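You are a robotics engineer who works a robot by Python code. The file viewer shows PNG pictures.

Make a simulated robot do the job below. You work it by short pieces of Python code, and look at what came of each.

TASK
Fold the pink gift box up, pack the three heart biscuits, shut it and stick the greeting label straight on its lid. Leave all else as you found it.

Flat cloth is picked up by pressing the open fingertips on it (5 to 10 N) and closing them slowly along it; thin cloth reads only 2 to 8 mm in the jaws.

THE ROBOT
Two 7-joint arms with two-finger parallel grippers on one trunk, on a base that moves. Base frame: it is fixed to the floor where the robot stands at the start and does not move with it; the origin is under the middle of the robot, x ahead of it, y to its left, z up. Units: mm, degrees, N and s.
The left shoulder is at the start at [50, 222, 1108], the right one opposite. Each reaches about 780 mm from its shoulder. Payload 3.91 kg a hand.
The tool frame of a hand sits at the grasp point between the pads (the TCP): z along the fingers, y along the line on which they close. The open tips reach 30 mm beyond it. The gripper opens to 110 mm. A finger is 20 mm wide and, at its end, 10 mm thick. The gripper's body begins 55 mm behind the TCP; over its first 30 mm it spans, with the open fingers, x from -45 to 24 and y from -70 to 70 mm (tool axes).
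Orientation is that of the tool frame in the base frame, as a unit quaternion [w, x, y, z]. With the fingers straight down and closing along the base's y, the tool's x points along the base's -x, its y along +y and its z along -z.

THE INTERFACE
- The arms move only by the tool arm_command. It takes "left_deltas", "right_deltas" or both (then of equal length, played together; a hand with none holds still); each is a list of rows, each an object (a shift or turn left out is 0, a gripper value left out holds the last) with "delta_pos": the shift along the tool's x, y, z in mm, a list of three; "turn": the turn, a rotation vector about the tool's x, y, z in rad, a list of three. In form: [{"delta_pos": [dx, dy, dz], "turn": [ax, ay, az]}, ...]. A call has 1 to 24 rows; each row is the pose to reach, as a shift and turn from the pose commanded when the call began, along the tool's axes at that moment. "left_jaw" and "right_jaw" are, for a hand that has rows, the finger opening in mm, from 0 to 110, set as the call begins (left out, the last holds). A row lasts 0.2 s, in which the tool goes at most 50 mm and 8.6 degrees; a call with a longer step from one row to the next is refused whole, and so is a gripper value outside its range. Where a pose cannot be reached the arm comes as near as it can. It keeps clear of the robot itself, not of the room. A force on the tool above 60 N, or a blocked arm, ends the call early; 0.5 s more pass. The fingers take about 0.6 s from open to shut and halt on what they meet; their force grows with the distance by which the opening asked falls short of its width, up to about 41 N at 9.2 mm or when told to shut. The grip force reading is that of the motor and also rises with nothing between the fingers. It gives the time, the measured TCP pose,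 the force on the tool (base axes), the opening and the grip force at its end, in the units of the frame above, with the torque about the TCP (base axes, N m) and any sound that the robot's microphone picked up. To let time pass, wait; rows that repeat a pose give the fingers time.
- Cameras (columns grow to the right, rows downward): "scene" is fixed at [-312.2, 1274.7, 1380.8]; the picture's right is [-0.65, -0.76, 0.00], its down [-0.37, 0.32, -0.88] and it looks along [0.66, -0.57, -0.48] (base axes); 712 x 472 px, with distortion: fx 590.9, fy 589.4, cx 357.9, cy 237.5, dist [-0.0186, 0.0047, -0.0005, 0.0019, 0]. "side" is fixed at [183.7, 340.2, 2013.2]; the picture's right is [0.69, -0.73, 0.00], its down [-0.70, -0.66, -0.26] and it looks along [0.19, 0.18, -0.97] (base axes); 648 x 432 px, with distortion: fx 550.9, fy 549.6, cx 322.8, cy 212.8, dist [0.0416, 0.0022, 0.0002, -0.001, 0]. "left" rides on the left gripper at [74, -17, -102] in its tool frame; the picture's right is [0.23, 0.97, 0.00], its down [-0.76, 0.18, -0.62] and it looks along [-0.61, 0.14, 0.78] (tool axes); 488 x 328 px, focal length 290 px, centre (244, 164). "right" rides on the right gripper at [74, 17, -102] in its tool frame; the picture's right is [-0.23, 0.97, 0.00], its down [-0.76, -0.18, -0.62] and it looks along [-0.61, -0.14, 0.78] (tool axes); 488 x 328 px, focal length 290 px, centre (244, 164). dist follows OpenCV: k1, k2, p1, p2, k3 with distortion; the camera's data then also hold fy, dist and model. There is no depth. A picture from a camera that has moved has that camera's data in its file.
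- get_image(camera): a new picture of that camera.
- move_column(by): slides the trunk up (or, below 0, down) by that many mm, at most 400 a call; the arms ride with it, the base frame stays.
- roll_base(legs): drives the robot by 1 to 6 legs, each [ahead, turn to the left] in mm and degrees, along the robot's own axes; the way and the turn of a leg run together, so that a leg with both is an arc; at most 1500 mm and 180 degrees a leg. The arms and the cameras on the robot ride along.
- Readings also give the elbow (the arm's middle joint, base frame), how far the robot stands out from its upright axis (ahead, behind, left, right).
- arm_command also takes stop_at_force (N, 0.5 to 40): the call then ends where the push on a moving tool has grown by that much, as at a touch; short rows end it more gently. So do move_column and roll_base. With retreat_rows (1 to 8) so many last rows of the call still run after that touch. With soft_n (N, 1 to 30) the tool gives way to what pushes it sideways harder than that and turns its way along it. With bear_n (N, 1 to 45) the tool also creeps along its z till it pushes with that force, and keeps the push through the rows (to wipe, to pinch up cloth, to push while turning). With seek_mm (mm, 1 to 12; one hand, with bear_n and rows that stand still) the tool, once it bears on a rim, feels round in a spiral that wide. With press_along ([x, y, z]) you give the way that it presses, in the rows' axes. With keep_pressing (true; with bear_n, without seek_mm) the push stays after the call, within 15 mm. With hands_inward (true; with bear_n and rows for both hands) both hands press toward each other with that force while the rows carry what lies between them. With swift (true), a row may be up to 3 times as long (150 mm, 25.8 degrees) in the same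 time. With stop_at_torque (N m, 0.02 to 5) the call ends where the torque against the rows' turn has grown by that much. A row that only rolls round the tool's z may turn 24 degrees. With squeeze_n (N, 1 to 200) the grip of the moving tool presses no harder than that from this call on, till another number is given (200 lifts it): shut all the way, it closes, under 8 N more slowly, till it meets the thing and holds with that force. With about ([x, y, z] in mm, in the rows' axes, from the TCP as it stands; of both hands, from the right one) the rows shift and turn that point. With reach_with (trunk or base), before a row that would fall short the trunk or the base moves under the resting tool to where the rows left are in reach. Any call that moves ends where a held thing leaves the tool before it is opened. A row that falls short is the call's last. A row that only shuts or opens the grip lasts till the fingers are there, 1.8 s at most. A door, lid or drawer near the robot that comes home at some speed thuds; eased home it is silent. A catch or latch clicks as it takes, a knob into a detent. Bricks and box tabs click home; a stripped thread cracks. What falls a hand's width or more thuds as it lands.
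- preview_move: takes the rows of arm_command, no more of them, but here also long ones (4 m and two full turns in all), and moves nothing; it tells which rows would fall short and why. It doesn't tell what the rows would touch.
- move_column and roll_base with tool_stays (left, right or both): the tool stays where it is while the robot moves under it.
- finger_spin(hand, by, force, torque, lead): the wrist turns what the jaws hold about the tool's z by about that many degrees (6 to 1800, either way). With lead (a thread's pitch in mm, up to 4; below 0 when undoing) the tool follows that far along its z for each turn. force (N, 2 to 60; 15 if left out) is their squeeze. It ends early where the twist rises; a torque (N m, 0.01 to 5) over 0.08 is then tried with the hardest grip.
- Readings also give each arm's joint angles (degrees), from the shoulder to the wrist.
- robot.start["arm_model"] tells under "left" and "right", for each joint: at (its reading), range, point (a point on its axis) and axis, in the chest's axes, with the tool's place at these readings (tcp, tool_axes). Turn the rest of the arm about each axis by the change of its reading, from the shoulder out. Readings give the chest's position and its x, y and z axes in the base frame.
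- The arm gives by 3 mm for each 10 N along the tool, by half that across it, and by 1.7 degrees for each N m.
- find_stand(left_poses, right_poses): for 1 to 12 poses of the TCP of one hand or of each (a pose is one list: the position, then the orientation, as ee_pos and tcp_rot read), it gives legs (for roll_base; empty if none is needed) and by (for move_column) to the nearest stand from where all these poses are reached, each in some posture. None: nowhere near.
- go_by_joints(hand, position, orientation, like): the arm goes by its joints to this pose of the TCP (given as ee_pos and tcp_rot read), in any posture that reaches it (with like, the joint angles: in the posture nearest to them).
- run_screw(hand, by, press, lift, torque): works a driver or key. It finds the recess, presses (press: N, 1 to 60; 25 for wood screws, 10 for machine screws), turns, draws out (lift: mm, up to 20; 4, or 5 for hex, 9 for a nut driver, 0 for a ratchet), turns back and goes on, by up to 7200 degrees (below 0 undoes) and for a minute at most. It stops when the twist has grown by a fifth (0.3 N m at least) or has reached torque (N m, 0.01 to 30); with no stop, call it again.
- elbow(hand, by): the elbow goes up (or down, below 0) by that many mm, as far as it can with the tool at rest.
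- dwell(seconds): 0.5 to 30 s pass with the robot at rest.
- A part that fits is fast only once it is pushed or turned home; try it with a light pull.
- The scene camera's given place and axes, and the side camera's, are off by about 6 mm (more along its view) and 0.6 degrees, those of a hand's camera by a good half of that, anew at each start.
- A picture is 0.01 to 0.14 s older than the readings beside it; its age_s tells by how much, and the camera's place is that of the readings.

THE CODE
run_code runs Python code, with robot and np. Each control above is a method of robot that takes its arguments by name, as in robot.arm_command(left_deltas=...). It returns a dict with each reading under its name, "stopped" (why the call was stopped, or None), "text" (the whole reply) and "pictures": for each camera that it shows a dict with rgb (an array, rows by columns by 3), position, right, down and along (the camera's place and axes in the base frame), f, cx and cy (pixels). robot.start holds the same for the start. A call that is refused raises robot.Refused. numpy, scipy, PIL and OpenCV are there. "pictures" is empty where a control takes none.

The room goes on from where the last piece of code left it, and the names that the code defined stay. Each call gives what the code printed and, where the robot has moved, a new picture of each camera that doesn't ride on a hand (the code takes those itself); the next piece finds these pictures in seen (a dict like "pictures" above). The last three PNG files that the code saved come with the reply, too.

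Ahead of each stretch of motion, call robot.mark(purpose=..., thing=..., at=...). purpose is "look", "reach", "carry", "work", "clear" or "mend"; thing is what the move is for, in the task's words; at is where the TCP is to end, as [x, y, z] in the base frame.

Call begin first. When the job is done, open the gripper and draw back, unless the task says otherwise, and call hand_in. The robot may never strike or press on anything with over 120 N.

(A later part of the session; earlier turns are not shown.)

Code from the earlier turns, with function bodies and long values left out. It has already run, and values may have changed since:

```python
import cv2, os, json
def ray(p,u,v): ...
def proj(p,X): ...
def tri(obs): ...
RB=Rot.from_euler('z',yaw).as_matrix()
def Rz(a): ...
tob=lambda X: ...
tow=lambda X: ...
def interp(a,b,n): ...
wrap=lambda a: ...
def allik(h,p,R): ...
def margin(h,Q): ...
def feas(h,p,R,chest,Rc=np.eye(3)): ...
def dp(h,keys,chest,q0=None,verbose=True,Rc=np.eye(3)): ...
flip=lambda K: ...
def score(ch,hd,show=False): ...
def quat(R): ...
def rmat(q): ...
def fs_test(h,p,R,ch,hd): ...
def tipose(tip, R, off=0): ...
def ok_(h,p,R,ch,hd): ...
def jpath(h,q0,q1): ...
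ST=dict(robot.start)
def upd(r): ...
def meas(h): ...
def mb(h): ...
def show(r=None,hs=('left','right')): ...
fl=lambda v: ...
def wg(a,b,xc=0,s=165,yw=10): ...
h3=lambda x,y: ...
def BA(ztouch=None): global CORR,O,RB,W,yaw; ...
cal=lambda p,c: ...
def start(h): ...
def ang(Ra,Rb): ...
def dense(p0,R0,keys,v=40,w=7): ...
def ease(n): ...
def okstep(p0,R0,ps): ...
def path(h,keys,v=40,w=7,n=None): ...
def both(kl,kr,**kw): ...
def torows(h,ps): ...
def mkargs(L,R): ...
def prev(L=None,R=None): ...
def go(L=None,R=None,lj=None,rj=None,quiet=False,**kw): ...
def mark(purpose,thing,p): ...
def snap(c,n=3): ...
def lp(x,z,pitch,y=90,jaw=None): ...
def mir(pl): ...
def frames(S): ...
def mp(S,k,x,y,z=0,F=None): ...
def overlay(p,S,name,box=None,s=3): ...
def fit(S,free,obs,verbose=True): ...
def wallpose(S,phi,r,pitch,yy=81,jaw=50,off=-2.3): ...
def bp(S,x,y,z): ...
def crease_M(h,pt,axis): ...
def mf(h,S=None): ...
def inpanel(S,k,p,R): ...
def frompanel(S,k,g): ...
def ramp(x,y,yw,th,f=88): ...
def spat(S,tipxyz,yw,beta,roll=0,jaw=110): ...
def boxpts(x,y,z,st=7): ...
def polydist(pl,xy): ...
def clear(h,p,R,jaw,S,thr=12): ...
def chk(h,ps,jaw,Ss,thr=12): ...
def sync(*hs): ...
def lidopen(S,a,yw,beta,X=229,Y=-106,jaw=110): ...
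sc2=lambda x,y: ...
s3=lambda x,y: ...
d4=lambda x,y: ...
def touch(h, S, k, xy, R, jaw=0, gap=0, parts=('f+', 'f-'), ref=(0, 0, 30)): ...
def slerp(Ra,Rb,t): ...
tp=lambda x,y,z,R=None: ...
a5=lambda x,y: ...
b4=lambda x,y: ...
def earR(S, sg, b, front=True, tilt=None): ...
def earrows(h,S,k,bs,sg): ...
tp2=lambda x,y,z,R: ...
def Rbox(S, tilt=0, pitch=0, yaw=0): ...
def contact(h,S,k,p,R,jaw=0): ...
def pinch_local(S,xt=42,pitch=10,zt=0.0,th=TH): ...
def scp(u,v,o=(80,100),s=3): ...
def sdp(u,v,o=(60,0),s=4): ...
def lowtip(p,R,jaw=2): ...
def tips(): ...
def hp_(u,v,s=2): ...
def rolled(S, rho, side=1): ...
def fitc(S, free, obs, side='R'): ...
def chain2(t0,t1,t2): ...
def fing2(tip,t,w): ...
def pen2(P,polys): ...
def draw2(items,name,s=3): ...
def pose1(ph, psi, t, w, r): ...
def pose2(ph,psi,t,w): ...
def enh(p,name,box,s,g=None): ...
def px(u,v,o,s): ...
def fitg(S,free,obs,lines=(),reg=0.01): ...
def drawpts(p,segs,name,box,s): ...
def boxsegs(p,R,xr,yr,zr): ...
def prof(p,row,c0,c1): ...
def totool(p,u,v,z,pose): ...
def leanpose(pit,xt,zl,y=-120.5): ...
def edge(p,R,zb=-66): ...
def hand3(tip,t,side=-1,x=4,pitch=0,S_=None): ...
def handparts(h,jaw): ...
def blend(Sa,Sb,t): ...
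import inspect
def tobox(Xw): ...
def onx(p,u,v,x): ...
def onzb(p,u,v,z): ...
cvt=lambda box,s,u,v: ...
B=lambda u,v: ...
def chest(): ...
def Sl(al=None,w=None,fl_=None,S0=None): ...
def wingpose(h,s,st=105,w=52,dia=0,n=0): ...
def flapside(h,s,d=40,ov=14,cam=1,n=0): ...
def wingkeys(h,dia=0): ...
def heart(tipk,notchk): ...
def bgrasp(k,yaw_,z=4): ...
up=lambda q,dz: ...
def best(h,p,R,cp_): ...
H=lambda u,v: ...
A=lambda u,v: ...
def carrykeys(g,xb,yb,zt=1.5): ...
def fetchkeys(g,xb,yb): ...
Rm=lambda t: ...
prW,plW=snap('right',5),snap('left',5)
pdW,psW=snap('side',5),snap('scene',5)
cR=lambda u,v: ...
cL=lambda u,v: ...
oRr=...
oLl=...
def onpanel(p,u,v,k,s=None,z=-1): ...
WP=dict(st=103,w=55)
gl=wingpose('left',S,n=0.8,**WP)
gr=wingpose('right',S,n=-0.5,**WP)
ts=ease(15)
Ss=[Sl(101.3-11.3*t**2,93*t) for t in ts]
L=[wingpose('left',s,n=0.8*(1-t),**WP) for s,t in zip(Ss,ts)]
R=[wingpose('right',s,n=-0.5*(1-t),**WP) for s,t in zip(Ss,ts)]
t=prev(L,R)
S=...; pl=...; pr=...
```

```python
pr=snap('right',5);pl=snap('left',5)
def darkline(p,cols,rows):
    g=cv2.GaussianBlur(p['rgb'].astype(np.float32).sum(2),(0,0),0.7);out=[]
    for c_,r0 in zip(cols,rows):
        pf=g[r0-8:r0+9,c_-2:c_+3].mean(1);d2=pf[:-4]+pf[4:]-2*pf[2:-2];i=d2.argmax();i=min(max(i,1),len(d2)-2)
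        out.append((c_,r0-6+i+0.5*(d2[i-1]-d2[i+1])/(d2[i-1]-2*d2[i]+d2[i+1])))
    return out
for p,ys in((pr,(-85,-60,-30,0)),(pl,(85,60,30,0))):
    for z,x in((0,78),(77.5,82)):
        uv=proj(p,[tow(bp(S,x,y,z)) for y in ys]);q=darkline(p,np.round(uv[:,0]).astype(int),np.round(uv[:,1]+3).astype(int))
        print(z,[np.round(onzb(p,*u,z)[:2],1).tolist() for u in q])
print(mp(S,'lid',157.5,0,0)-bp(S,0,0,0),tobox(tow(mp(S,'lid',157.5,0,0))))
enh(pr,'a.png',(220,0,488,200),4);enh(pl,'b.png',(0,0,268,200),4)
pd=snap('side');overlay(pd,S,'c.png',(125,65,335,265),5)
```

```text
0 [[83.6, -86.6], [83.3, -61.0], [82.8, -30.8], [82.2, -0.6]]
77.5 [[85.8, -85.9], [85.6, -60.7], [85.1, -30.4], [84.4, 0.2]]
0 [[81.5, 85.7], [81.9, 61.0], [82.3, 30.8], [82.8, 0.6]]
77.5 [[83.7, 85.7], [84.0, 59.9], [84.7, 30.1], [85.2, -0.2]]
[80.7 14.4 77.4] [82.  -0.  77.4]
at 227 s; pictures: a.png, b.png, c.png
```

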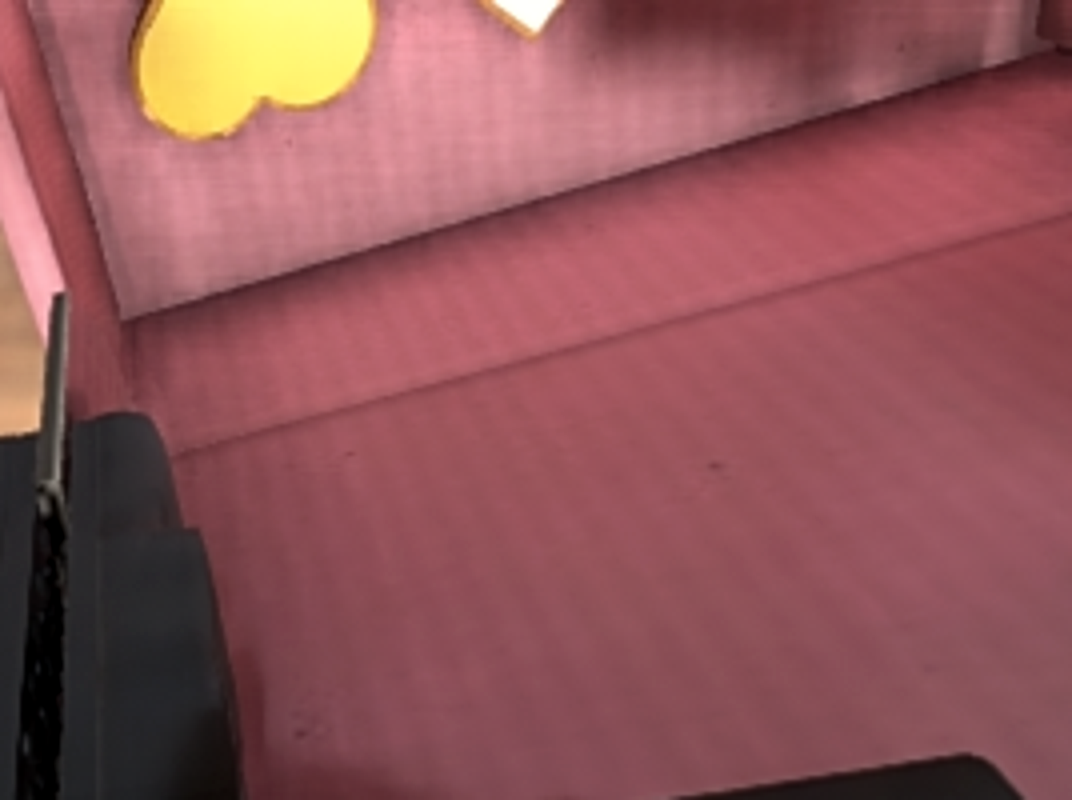

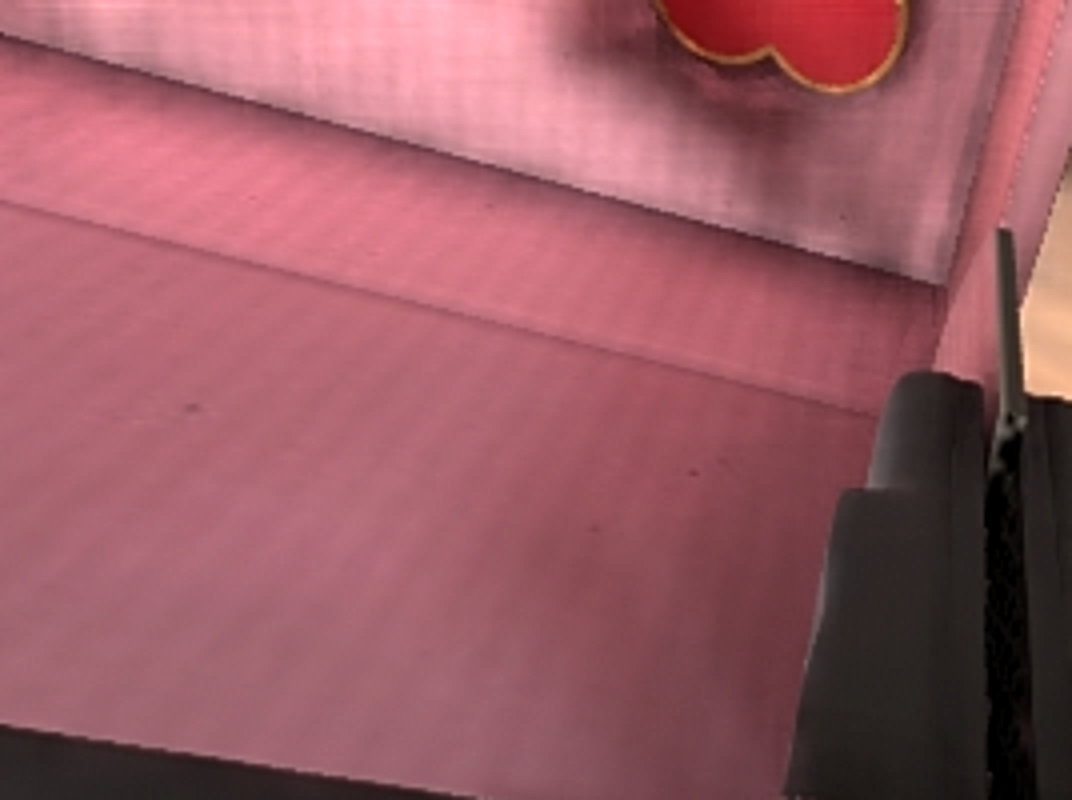

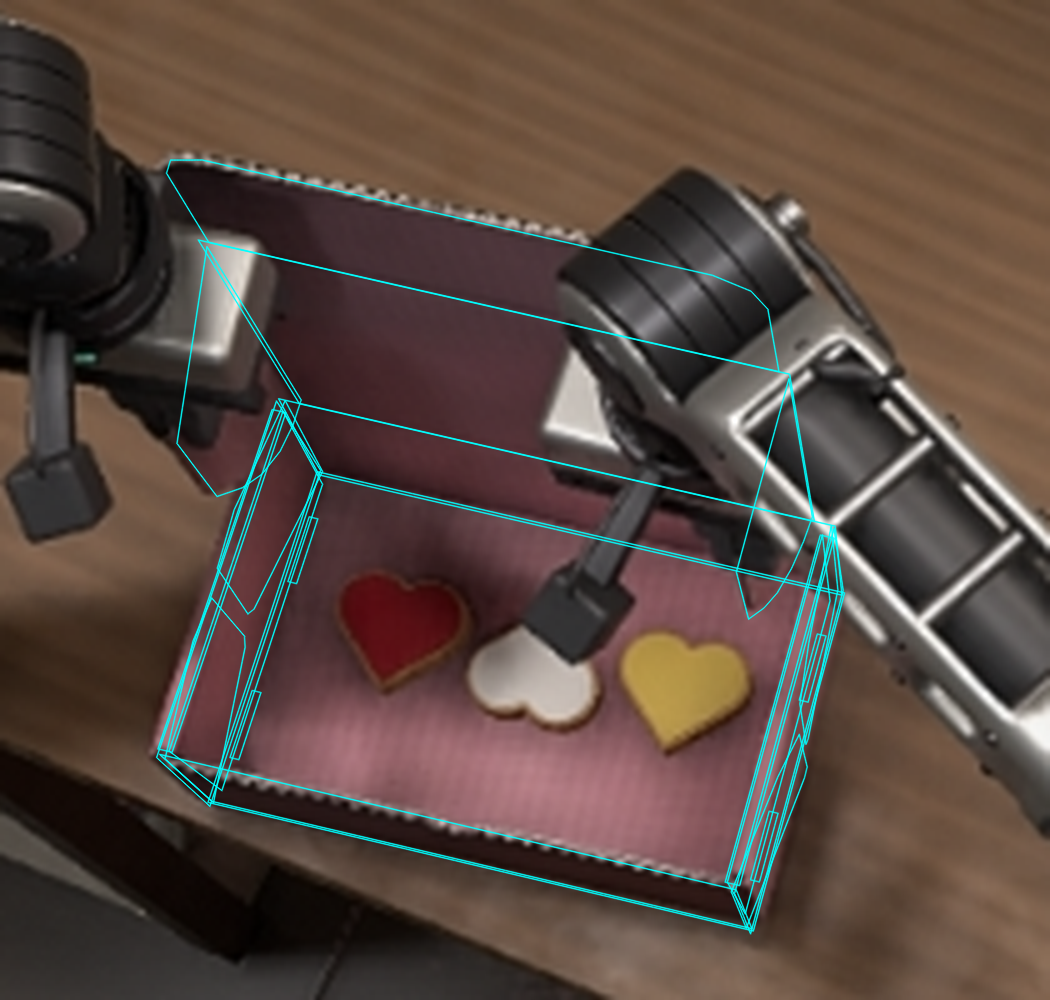

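```python
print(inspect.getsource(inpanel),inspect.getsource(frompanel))
c_=bp(S,2.6,0,0);S['x'],S['y']=c_[0],c_[1];S['yaw']+=0.7
def rel(s,k,q): Rf,tf=frames(s)[k];return Rf.T@(q[0]-tf),Rf.T@q[1]
def unrel(s,k,g): Rf,tf=frames(s)[k];return Rf@g[0]+tf,Rf@g[1]
gl_=rel(S,'lid',start('left'));gr_=rel(S,'lid',start('right'));print(gl_[0],gr_[0])
def shifted(s,dx,dy):
    s=dict(s);c=bp(s,dx,dy,0);s['x'],s['y']=c[0],c[1];return s
ts=ease(14);Ss=[shifted(Sl(90-50*t),70*t,55*t) for t in ts]
L=[unrel(s,'lid',gl_) for s in Ss];R=[unrel(s,'lid',gr_) for s in Ss]
chk('left',L[-1:],2,Ss[-1],8);chk('right',R[-1:],2,Ss[-1],8);prev(L,R)
chp,chR=chest();qL=np.array(ST['left_joint angles']);qR=np.array(ST['right_joint angles']);SE=Ss[-1];print(SE['x'],SE['y'])
for h,q0,P_ in(('left',qL,L),('right',qR,R)):
  for cam in(1,-1):
    print(h,cam)
    dp(h,[('mid',*P_[6]),('low',*P_[-1]),('out',*wingpose(h,Sl(43,90,0,SE),st=150,w=58)),('sidepre',*flapside(h,Sl(45,90,0,SE),ov=-25,cam=cam)),('side',*flapside(h,Sl(45,90,0,SE),cam=cam))]+[('f%d'%f,*flapside(h,Sl(45-f*0.13,90,f,SE),cam=cam)) for f in(30,60,100)],chp,q0,Rc=chR)
```

```text
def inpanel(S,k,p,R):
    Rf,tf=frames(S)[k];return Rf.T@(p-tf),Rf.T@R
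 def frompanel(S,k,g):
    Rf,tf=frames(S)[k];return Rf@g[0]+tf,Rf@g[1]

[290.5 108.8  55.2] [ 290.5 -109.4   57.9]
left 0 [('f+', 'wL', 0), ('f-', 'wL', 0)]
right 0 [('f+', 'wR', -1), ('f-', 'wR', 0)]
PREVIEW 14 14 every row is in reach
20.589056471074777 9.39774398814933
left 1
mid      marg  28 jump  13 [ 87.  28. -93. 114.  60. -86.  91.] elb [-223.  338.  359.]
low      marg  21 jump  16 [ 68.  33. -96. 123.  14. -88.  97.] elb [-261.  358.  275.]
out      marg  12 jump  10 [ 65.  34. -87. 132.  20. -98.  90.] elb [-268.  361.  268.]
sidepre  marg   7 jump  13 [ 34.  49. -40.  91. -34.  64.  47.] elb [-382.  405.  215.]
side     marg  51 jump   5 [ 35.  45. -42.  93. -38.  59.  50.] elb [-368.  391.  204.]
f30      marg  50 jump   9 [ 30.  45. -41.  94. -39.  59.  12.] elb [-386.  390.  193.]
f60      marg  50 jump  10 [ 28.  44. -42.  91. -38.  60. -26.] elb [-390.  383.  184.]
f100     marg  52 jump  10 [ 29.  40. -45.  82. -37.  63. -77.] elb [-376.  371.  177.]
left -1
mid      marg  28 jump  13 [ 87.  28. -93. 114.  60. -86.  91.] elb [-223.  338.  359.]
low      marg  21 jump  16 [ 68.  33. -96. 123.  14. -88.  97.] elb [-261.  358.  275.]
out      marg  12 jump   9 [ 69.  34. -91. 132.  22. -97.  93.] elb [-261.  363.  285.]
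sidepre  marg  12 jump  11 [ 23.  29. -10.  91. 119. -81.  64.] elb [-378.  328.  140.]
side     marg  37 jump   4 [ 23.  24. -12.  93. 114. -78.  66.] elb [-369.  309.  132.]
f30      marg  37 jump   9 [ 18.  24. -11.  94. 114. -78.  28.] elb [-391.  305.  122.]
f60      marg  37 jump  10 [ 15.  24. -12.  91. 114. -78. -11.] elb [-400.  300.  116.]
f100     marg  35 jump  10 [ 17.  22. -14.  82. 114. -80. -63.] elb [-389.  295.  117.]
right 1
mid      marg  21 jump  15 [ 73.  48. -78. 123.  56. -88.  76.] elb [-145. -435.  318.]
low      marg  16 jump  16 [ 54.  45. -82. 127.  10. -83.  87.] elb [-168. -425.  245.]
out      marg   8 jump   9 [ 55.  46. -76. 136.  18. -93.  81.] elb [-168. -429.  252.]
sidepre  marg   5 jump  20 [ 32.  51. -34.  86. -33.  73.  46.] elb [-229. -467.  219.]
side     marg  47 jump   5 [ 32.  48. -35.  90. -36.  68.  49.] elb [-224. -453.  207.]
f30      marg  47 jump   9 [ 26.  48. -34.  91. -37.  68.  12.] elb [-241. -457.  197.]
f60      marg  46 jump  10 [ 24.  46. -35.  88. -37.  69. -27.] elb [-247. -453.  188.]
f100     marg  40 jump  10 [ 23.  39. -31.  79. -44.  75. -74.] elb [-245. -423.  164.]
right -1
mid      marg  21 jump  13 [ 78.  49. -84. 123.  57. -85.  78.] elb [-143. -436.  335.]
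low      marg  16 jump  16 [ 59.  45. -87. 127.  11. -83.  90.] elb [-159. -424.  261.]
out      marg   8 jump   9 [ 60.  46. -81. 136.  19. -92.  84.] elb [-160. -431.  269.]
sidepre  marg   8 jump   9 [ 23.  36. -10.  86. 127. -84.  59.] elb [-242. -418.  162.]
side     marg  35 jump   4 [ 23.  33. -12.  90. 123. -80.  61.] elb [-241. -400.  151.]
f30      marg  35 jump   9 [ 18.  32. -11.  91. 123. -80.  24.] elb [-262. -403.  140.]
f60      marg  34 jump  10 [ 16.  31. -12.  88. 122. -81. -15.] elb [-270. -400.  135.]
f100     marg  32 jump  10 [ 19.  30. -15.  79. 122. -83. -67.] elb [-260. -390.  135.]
at 227 s; pictures: scene, side
```

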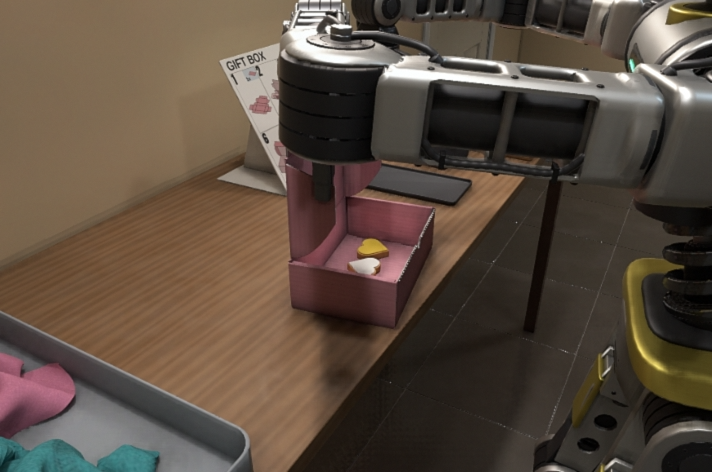

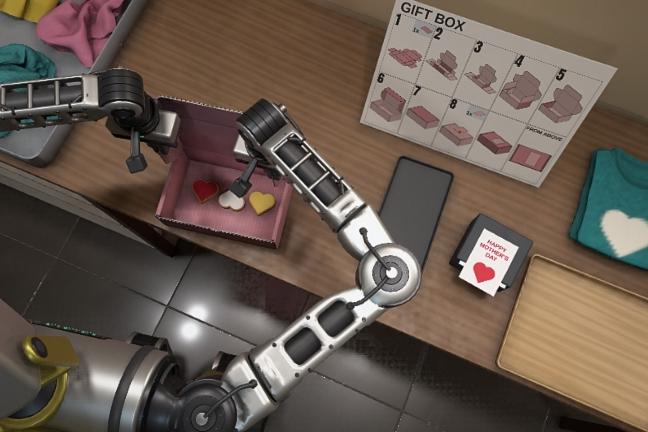

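```python
Ss=[shifted(Sl(90-50*t),76*t,58*t) for t in ts]
L=[unrel(s,'lid',gl_) for s in Ss];R=[unrel(s,'lid',gr_) for s in Ss]
mark('work','lid of the gift box',R[-1][0])
r=go(L=L,R=R,stop_at_force=25) if False else go(L=L,R=R);S=Ss[-1]
pr=snap('right');overlay(pr,S,'a.png',None,2);pl=snap('left');overlay(pl,S,'b.png',None,2)
ps=snap('scene');overlay(ps,S,'c.png',(200,120,440,350),4)
```

```text
> left joints allow a turn about the tool's z of: [320.0, -140.0]
  > right joints allow a turn about the tool's z of: [150.0, -310.0]
t=230.6 left: tcp [-48.9 110.5 120.8] z [0.75, 0.15, -0.64] x [-0.62, -0.16, -0.77] F [0.3 0.9 1. ] T [0.13, -0.07, 0.14] jaw 2.2 25.3 q [87, 30, -115, 122, 22, -82, 112]
t=230.6 right: tcp [  -8.  -102.6  118.6] z [0.75, 0.15, -0.64] x [-0.64, -0.06, -0.76] F [-0.4 -1.6  1.9] T [-0.0, 0.17, 0.07] jaw 2.4 25.7 q [78, 42, -106, 126, 17, -79, 103]
at 231 s; pictures: scene, side, a.png, b.png, c.png
```

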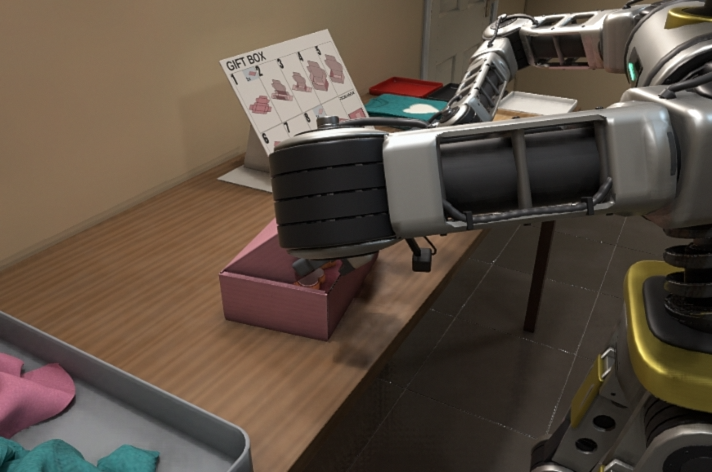

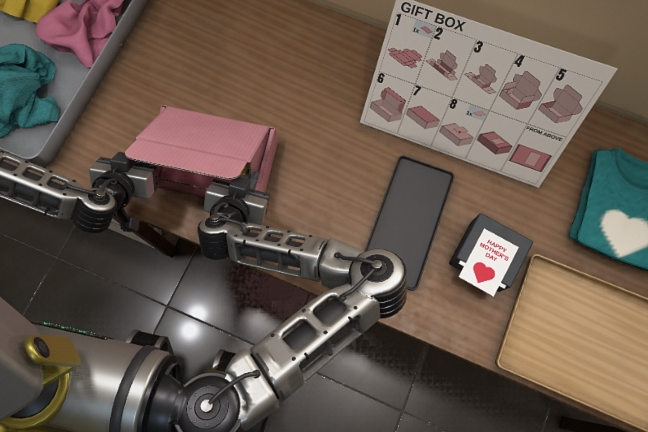

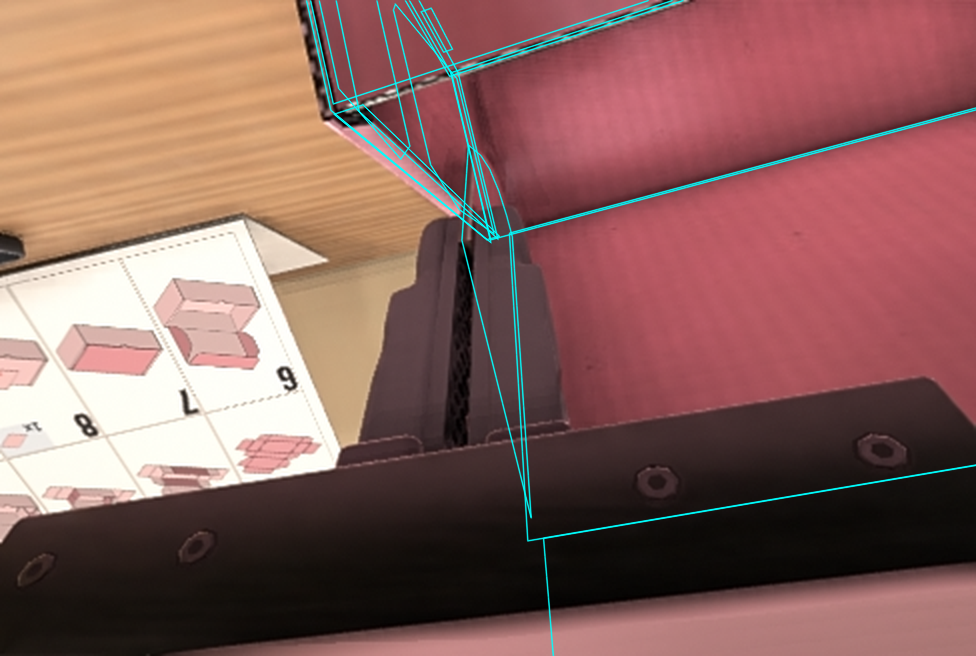

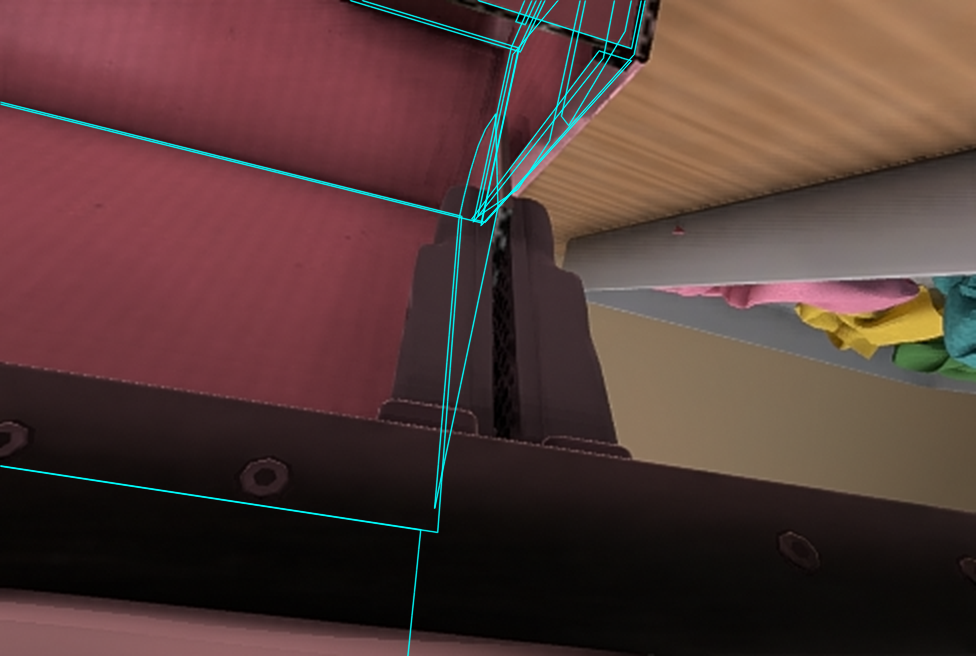

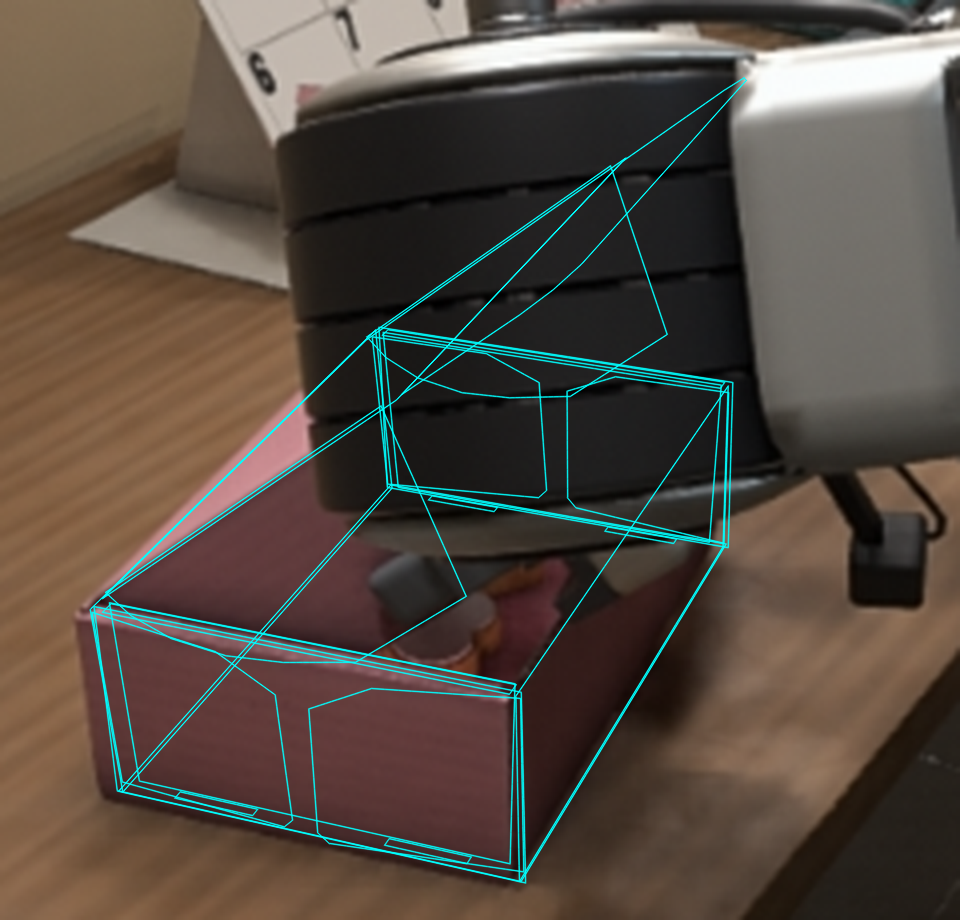

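```python
chp,chR=chest();qL=np.array(ST['left_joint angles']);qR=np.array(ST['right_joint angles'])
Rb0=Rz(S['yaw'])
def relkeys(h,end):
    sg=1 if h=='left' else -1;p0,R0=start(h);ey_=Rb0[:,1]*sg
    return [(p0-20*R0[:,2]+4*ey_,R0,20),(p0-38*R0[:,2]+9*ey_,R0,25)],p0,R0,ey_
for cam in(-1,1):
    pre=flapside('right',Sl(48,90,0),d=42,ov=-30,cam=cam)
    k0,p0,R0,ey_=relkeys('right',pre)
    tipk=lambda x,y,z,R:tp2(x,y,z,R)
    kr=k0+[(*tipk(-92,-150,150,slerp(R0,pre[1],0.3)),40),(*tipk(-82,-158,195,slerp(R0,pre[1],0.68)),40),(*pre,30)]
    R=path('right',kr);print(cam,len(R))
    for al in(40,52,62): print(al);chk('right',R,26,Sl(al,86,0),7)
    prev(None,R)
    dp('right',[('k%d'%i,k[0],k[1]) for i,k in enumerate(kr)],chp,qR,Rc=chR)
k0,p0,R0,ey_=relkeys('left',None);RW=Rbox(S,0,15,0)
kl=k0+[(*tp2(-85,160,150,slerp(R0,RW,0.35)),40),(*tp2(-45,185,175,RW),35)]
L=path('left',kl)
for al in(40,52,62): print(al);chk('left',L,26,Sl(al,86,0),7)
prev(L,None)
```

```text
-1 23
40
right 0 [('f-', 'wR', 5)]
52
62
PREVIEW 0 23 every row is in reach
k0       marg  13 jump   8 [ 71.  46. -98. 131.  15. -83.  98.] elb [-143. -423.  298.]
k1       marg   9 jump   5 [ 67.  48. -93. 135.  15. -87.  95.] elb [-153. -433.  288.]
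k2       marg   7 jump  14 [ 37.  67. -43. 134.  62. -63.  74.] elb [-248. -514.  277.]
k3       marg  15 jump  13 [ 25.  58. -19. 107. 114. -71.  55.] elb [-255. -496.  234.]
k4       marg  30 jump   6 [ 29.  42. -19.  84. 134. -81.  59.] elb [-227. -433.  182.]
1 22
40
right 0 [('f-', 'wR', 5)]
52
62
PREVIEW 0 22 every row is in reach
k0       marg  13 jump   8 [ 71.  46. -98. 131.  15. -83.  98.] elb [-143. -423.  298.]
k1       marg   9 jump  11 [ 62.  48. -87. 135.  14. -87.  91.] elb [-160. -434.  272.]
k2       marg   2 jump  16 [ 21.  76. -57. 141. -15. -37.  77.] elb [-293. -540.  295.]
k3       marg   7 jump  19 [ -8.  63.  -8. 116. -35.  32.  70.] elb [-337. -527.  234.]
k4       marg  35 jump  11 [ 31.  47. -27.  84. -39.  77.  55.] elb [-223. -450.  201.]
40
left 0 [('f+', 'wL', 5)]
52
left 0 [('f+', 'wL', 6)]
62
PREVIEW 9 0 every row is in reach
at 231 s; pictures: scene, side
```

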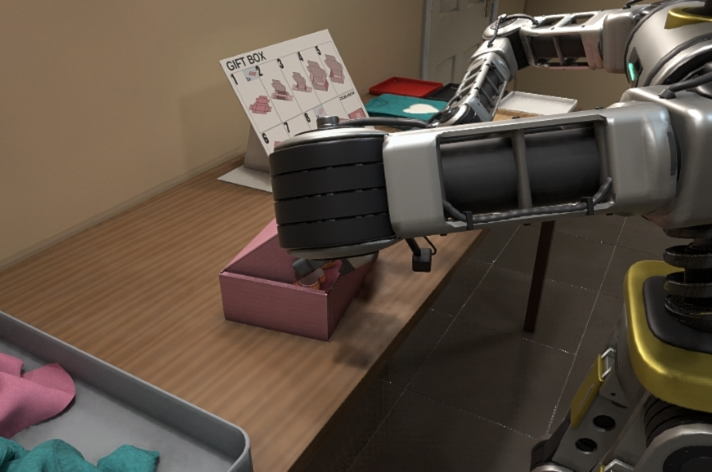

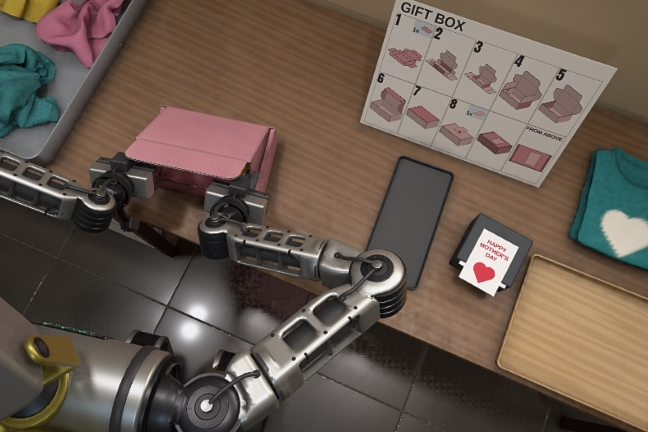

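```python
CAM=-1;pre=flapside('right',Sl(48,90,0),d=42,ov=-30,cam=CAM)
k0,p0,R0,ey_=relkeys('right',pre)
kr=k0+[(*tp2(-88,-150,150,slerp(R0,pre[1],0.3)),40),(*tp2(-78,-156,195,slerp(R0,pre[1],0.68)),40),(*pre,30)]
R=path('right',kr,w=7.6);L=path('left',kl,n=13)
L=[start('left')]+L;R=[start('right')]+R;print(len(R));chk('right',R,26,Sl(42,86,0),7);t=prev(L+[L[-1]]*(len(R)-len(L)),R)
if 'every row is in reach' in t:
    mark('reach','front flap of the lid',pre[0])
    r=go(L=L,R=R,lj=26,rj=26,squeeze_n=200)
    pr=snap('right');overlay(pr,Sl(48,86,0),'a.png',None,2);pl=snap('left');overlay(pl,Sl(48,86,0),'b.png',None,2)
```

```text
24
right 0 [('f-', 'wR', 4)]
right 1 [('f-', 'wR', 6)]
PREVIEW 24 24 every row is in reach
  > left joints allow a turn about the tool's z of: [240.0, -100.0]
  > right joints allow a turn about the tool's z of: [130.0, -240.0]
t=235.9 left: tcp [-59.5 185.1 204.2] z [0.26, 0.05, -0.96] x [-0.95, -0.18, -0.26] F [0.  0.1 0.5] T [-0.03, -0.02, 0.01] jaw 26.2 0.1 q [103, 44, -103, 112, 83, -77, 69]
t=235.9 right: tcp [  11.5 -159.2  225.2] z [-0.19, 0.98, -0.0] x [-0.66, -0.12, 0.74] F [ 1.1 -0.2 -1. ] T [0.02, -0.03, -0.02] jaw 26.0 0.1 q [52, 58, -63, 84, 165, -69, 39]
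at 236 s; pictures: scene, side, a.png, b.png
```

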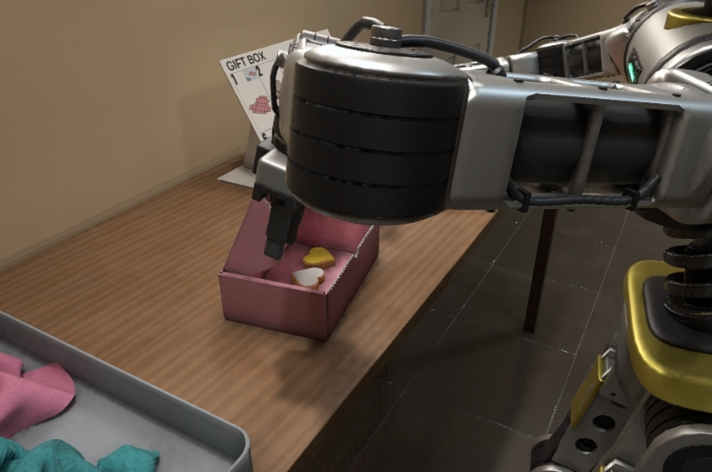

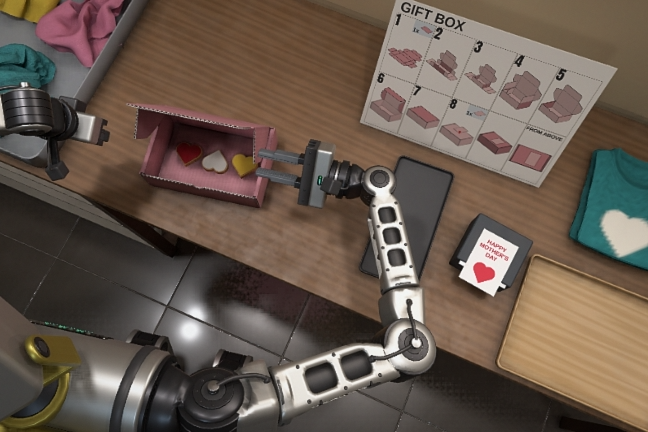

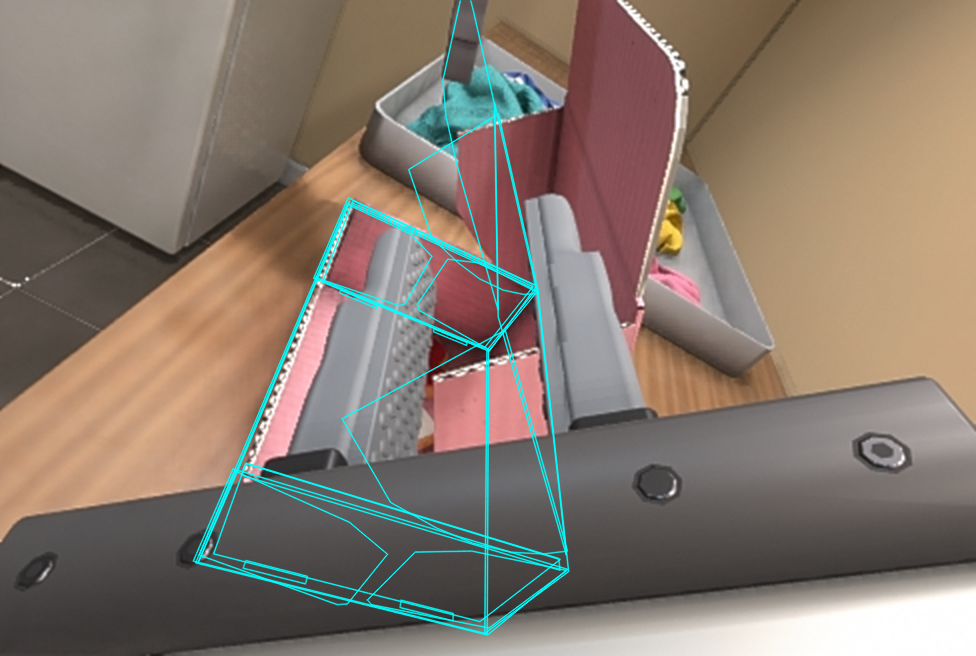

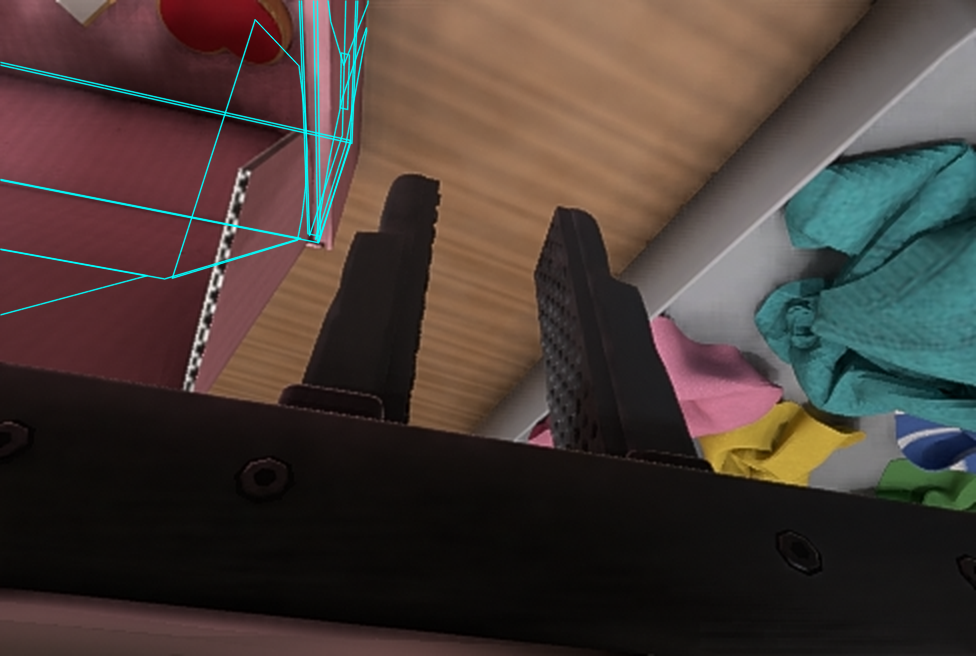

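```python
prF,plF,pdF,psF=snap('right',5),snap('left',5),snap('side',5),snap('scene',5)
enh(prF,'a.png',(110,0,390,250),4);enh(plF,'b.png',(60,0,220,210),5,0.6);enh(pdF,'c.png',(115,85,295,220),6)
```

```text
at 236 s; pictures: a.png, b.png, c.png
```

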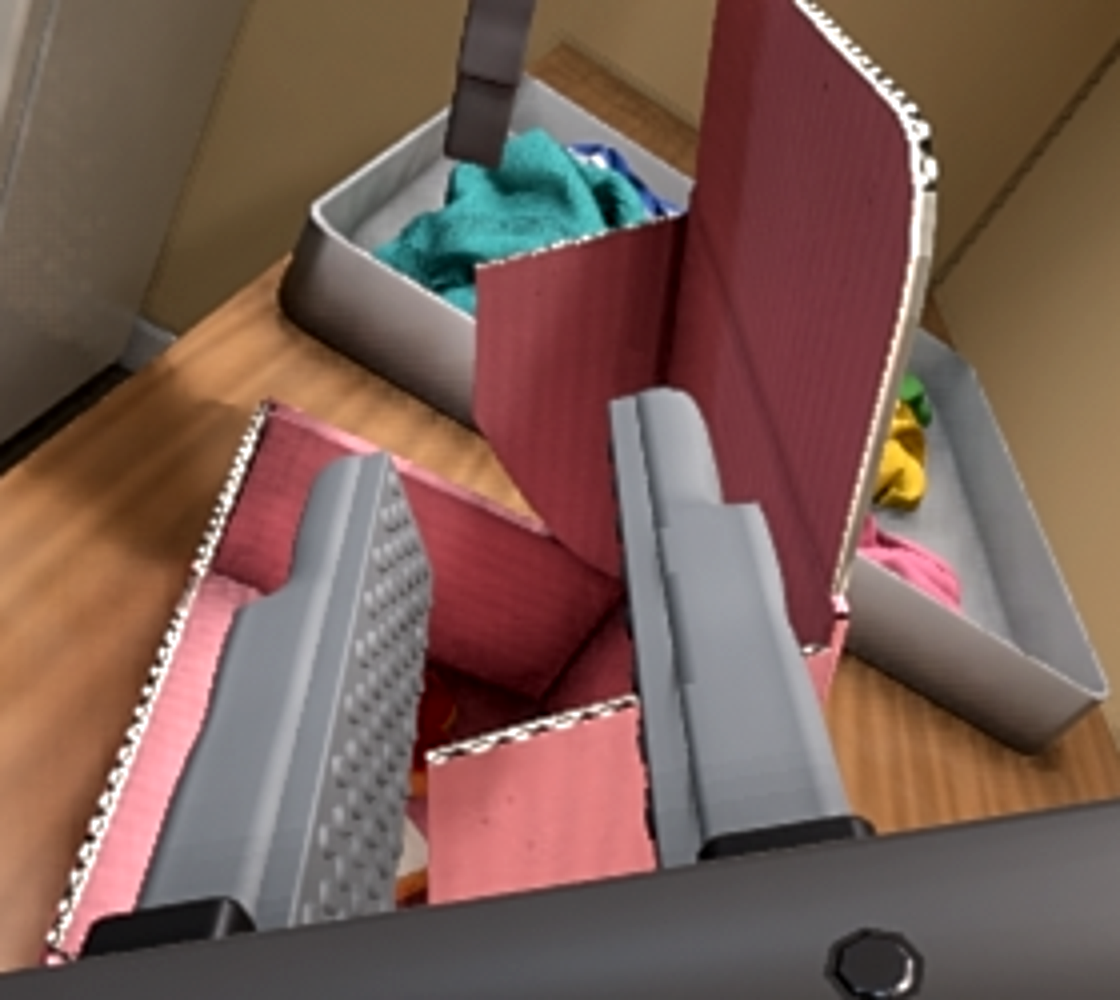

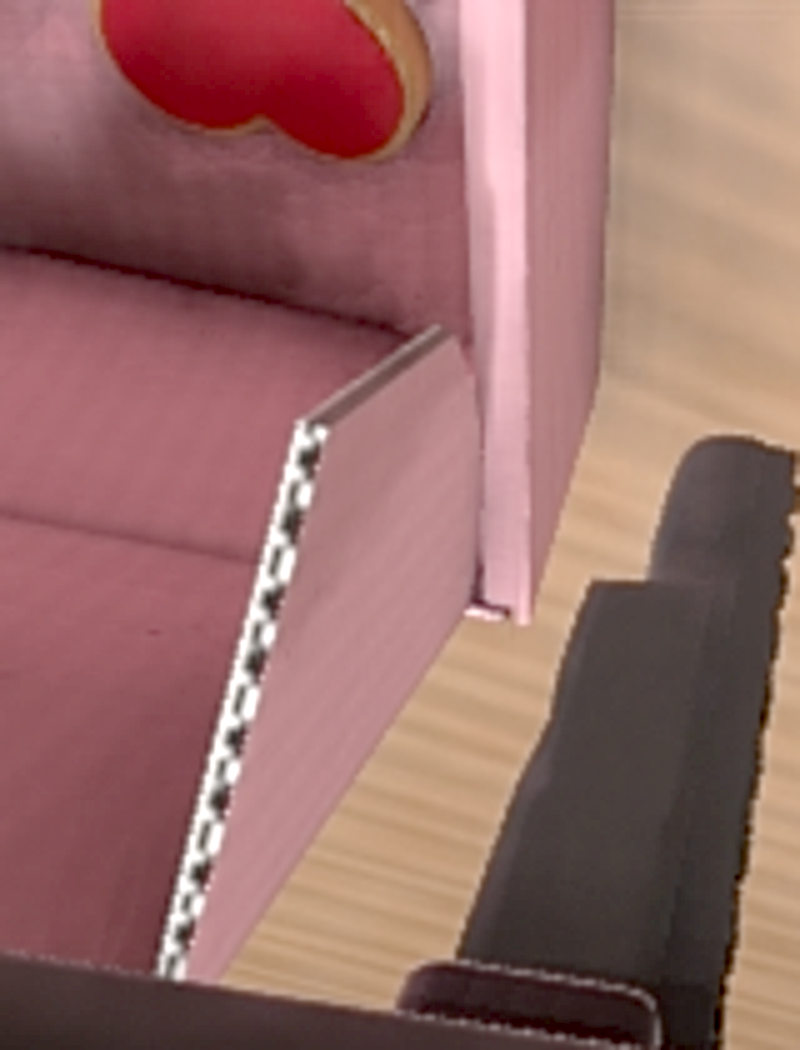

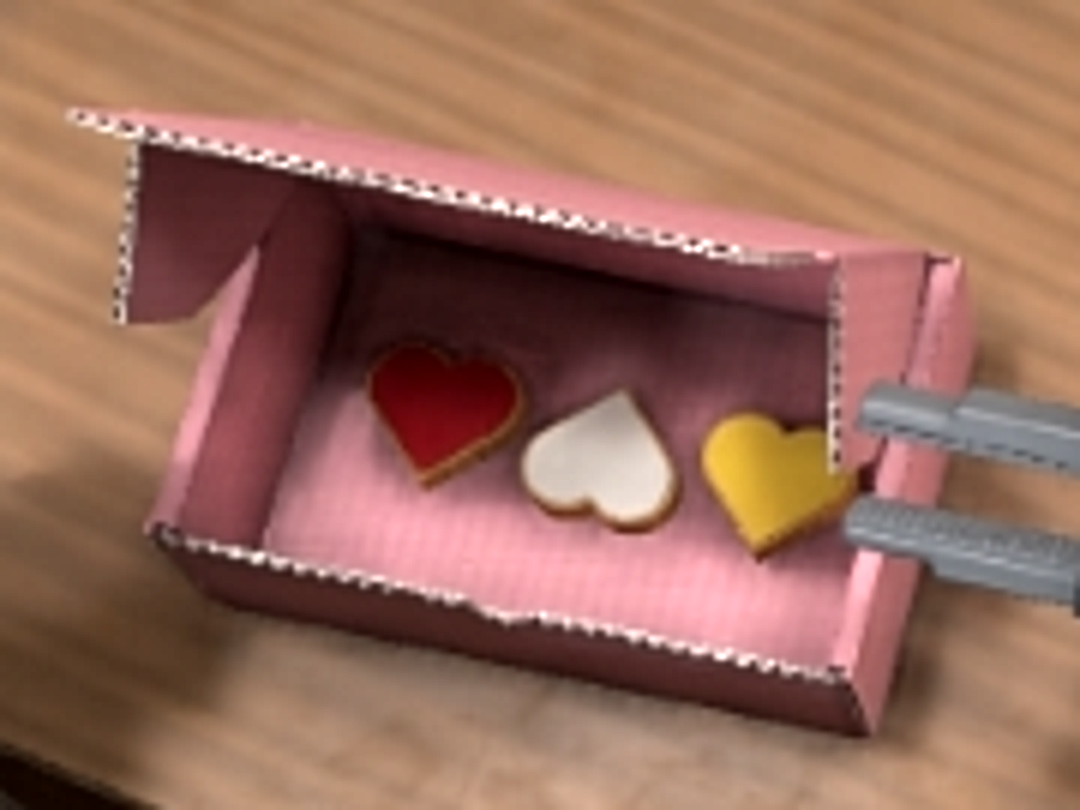

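```python
a_=lambda u,v:cvt((110,0),4,u,v);b_=lambda u,v:cvt((60,0),5,u,v);c_=lambda u,v:cvt((115,85),6,u,v)
obs=[(prF,'lid',(312,-112,-1),a_(843,603)),(prF,'wR',(280.5,-181.5,-1),a_(428,755)),(prF,'wL',(280.5,181.5,-1),a_(477,265)),(prF,'wL',(305,112,0),a_(688,213)),(prF,'wL',(225,181.5,-1),a_(474,425)),(prF,'oL',(-80.3,202.5,-1),a_(268,400)),
(plF,'wL',(280.5,181.5,-1),b_(311,422)),(plF,'wL',(225,181.5,-1),b_(441,326)),(plF,'oL',(80.3,202.5,-2),b_(530,622)),(plF,'oL',(80.3,122,-2),b_(600,372)),
(pdF,'wL',(280.5,181.5,-1),c_(120,322)),(pdF,'wR',(280.5,-181.5,-1),c_(835,470)),(pdF,'oL',(-80.3,202.5,-2),c_(148,527)),(pdF,'oR',(-80.3,-202.5,-2),c_(851,675)),(pdF,'oR',(-80.3,-122,-2),c_(872,735)),(pdF,'oR',(80.3,-202.5,-2),c_(962,258))]
lines=[(prF,'flap',(312,-108,-1),(366,-108,-1),a_(915,270)),(prF,'flap',(384,-90,-1),(384,90,-1),a_(803,3)),(prF,'flap',(384,-90,-1),(384,90,-1),a_(893,98)),(pdF,'flap',(384,-90,-1),(384,90,-1),c_(400,185)),(prF,'f',(-157,-121,-1),(-157,121,-1),a_(150,710)),(pdF,'f',(-157,-121,-1),(-157,121,-1),c_(700,652)),(plF,'b',(157.5,-121,0),(157.5,121,0),b_(130,537)),(plF,'base',(78,-121,0),(78,121,0),b_(200,287))]
S2=fitg(Sl(62,84,0),['x','y','yaw','lid','b','f','wL','wR','oL','oR','flap'],obs,lines);print('alpha',180-S2['b']-S2['lid'],S['x'],S['y'],S['yaw'])
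overlay(prF,S2,'a.png',(110,0,390,250),4);overlay(pdF,S2,'b.png',(115,85,295,220),6)
print('root gap pts',onpanel(prF,*a_(830,648),'wR',S2),onpanel(prF,*a_(632,700),'wR',S2),onpanel(prF,*a_(428,755),'wR',S2),onpanel(prF,*a_(843,603),'wR',S2))
```

```text
{'x': 30.3, 'y': 17.7, 'yaw': 11.4, 'lid': 25.5, 'b': 89.6, 'f': 89.5, 'wL': 84.2, 'wR': 83.7, 'oL': 89.6, 'oR': 87.0, 'flap': 1.3} res [1.  0.3 0.4 0.8 2.9 1.8 0.3 0.6 1.2 1.1 0.3 0.2 0.8 0.4 1.5 0.3] [-0.3  0.4  0.3 -0.7  0.3 -1.  -0.2  0.1]
alpha 64.87662944164482 25.918062108399432 13.472262231741098 10.836209415490462
root gap pts [ 303.  -111.9   -1. ] [ 292.2 -145.9   -1. ] [ 280.5 -181.7   -1. ] [ 312.7 -111.8   -1. ]
at 236 s; pictures: a.png, b.png
```

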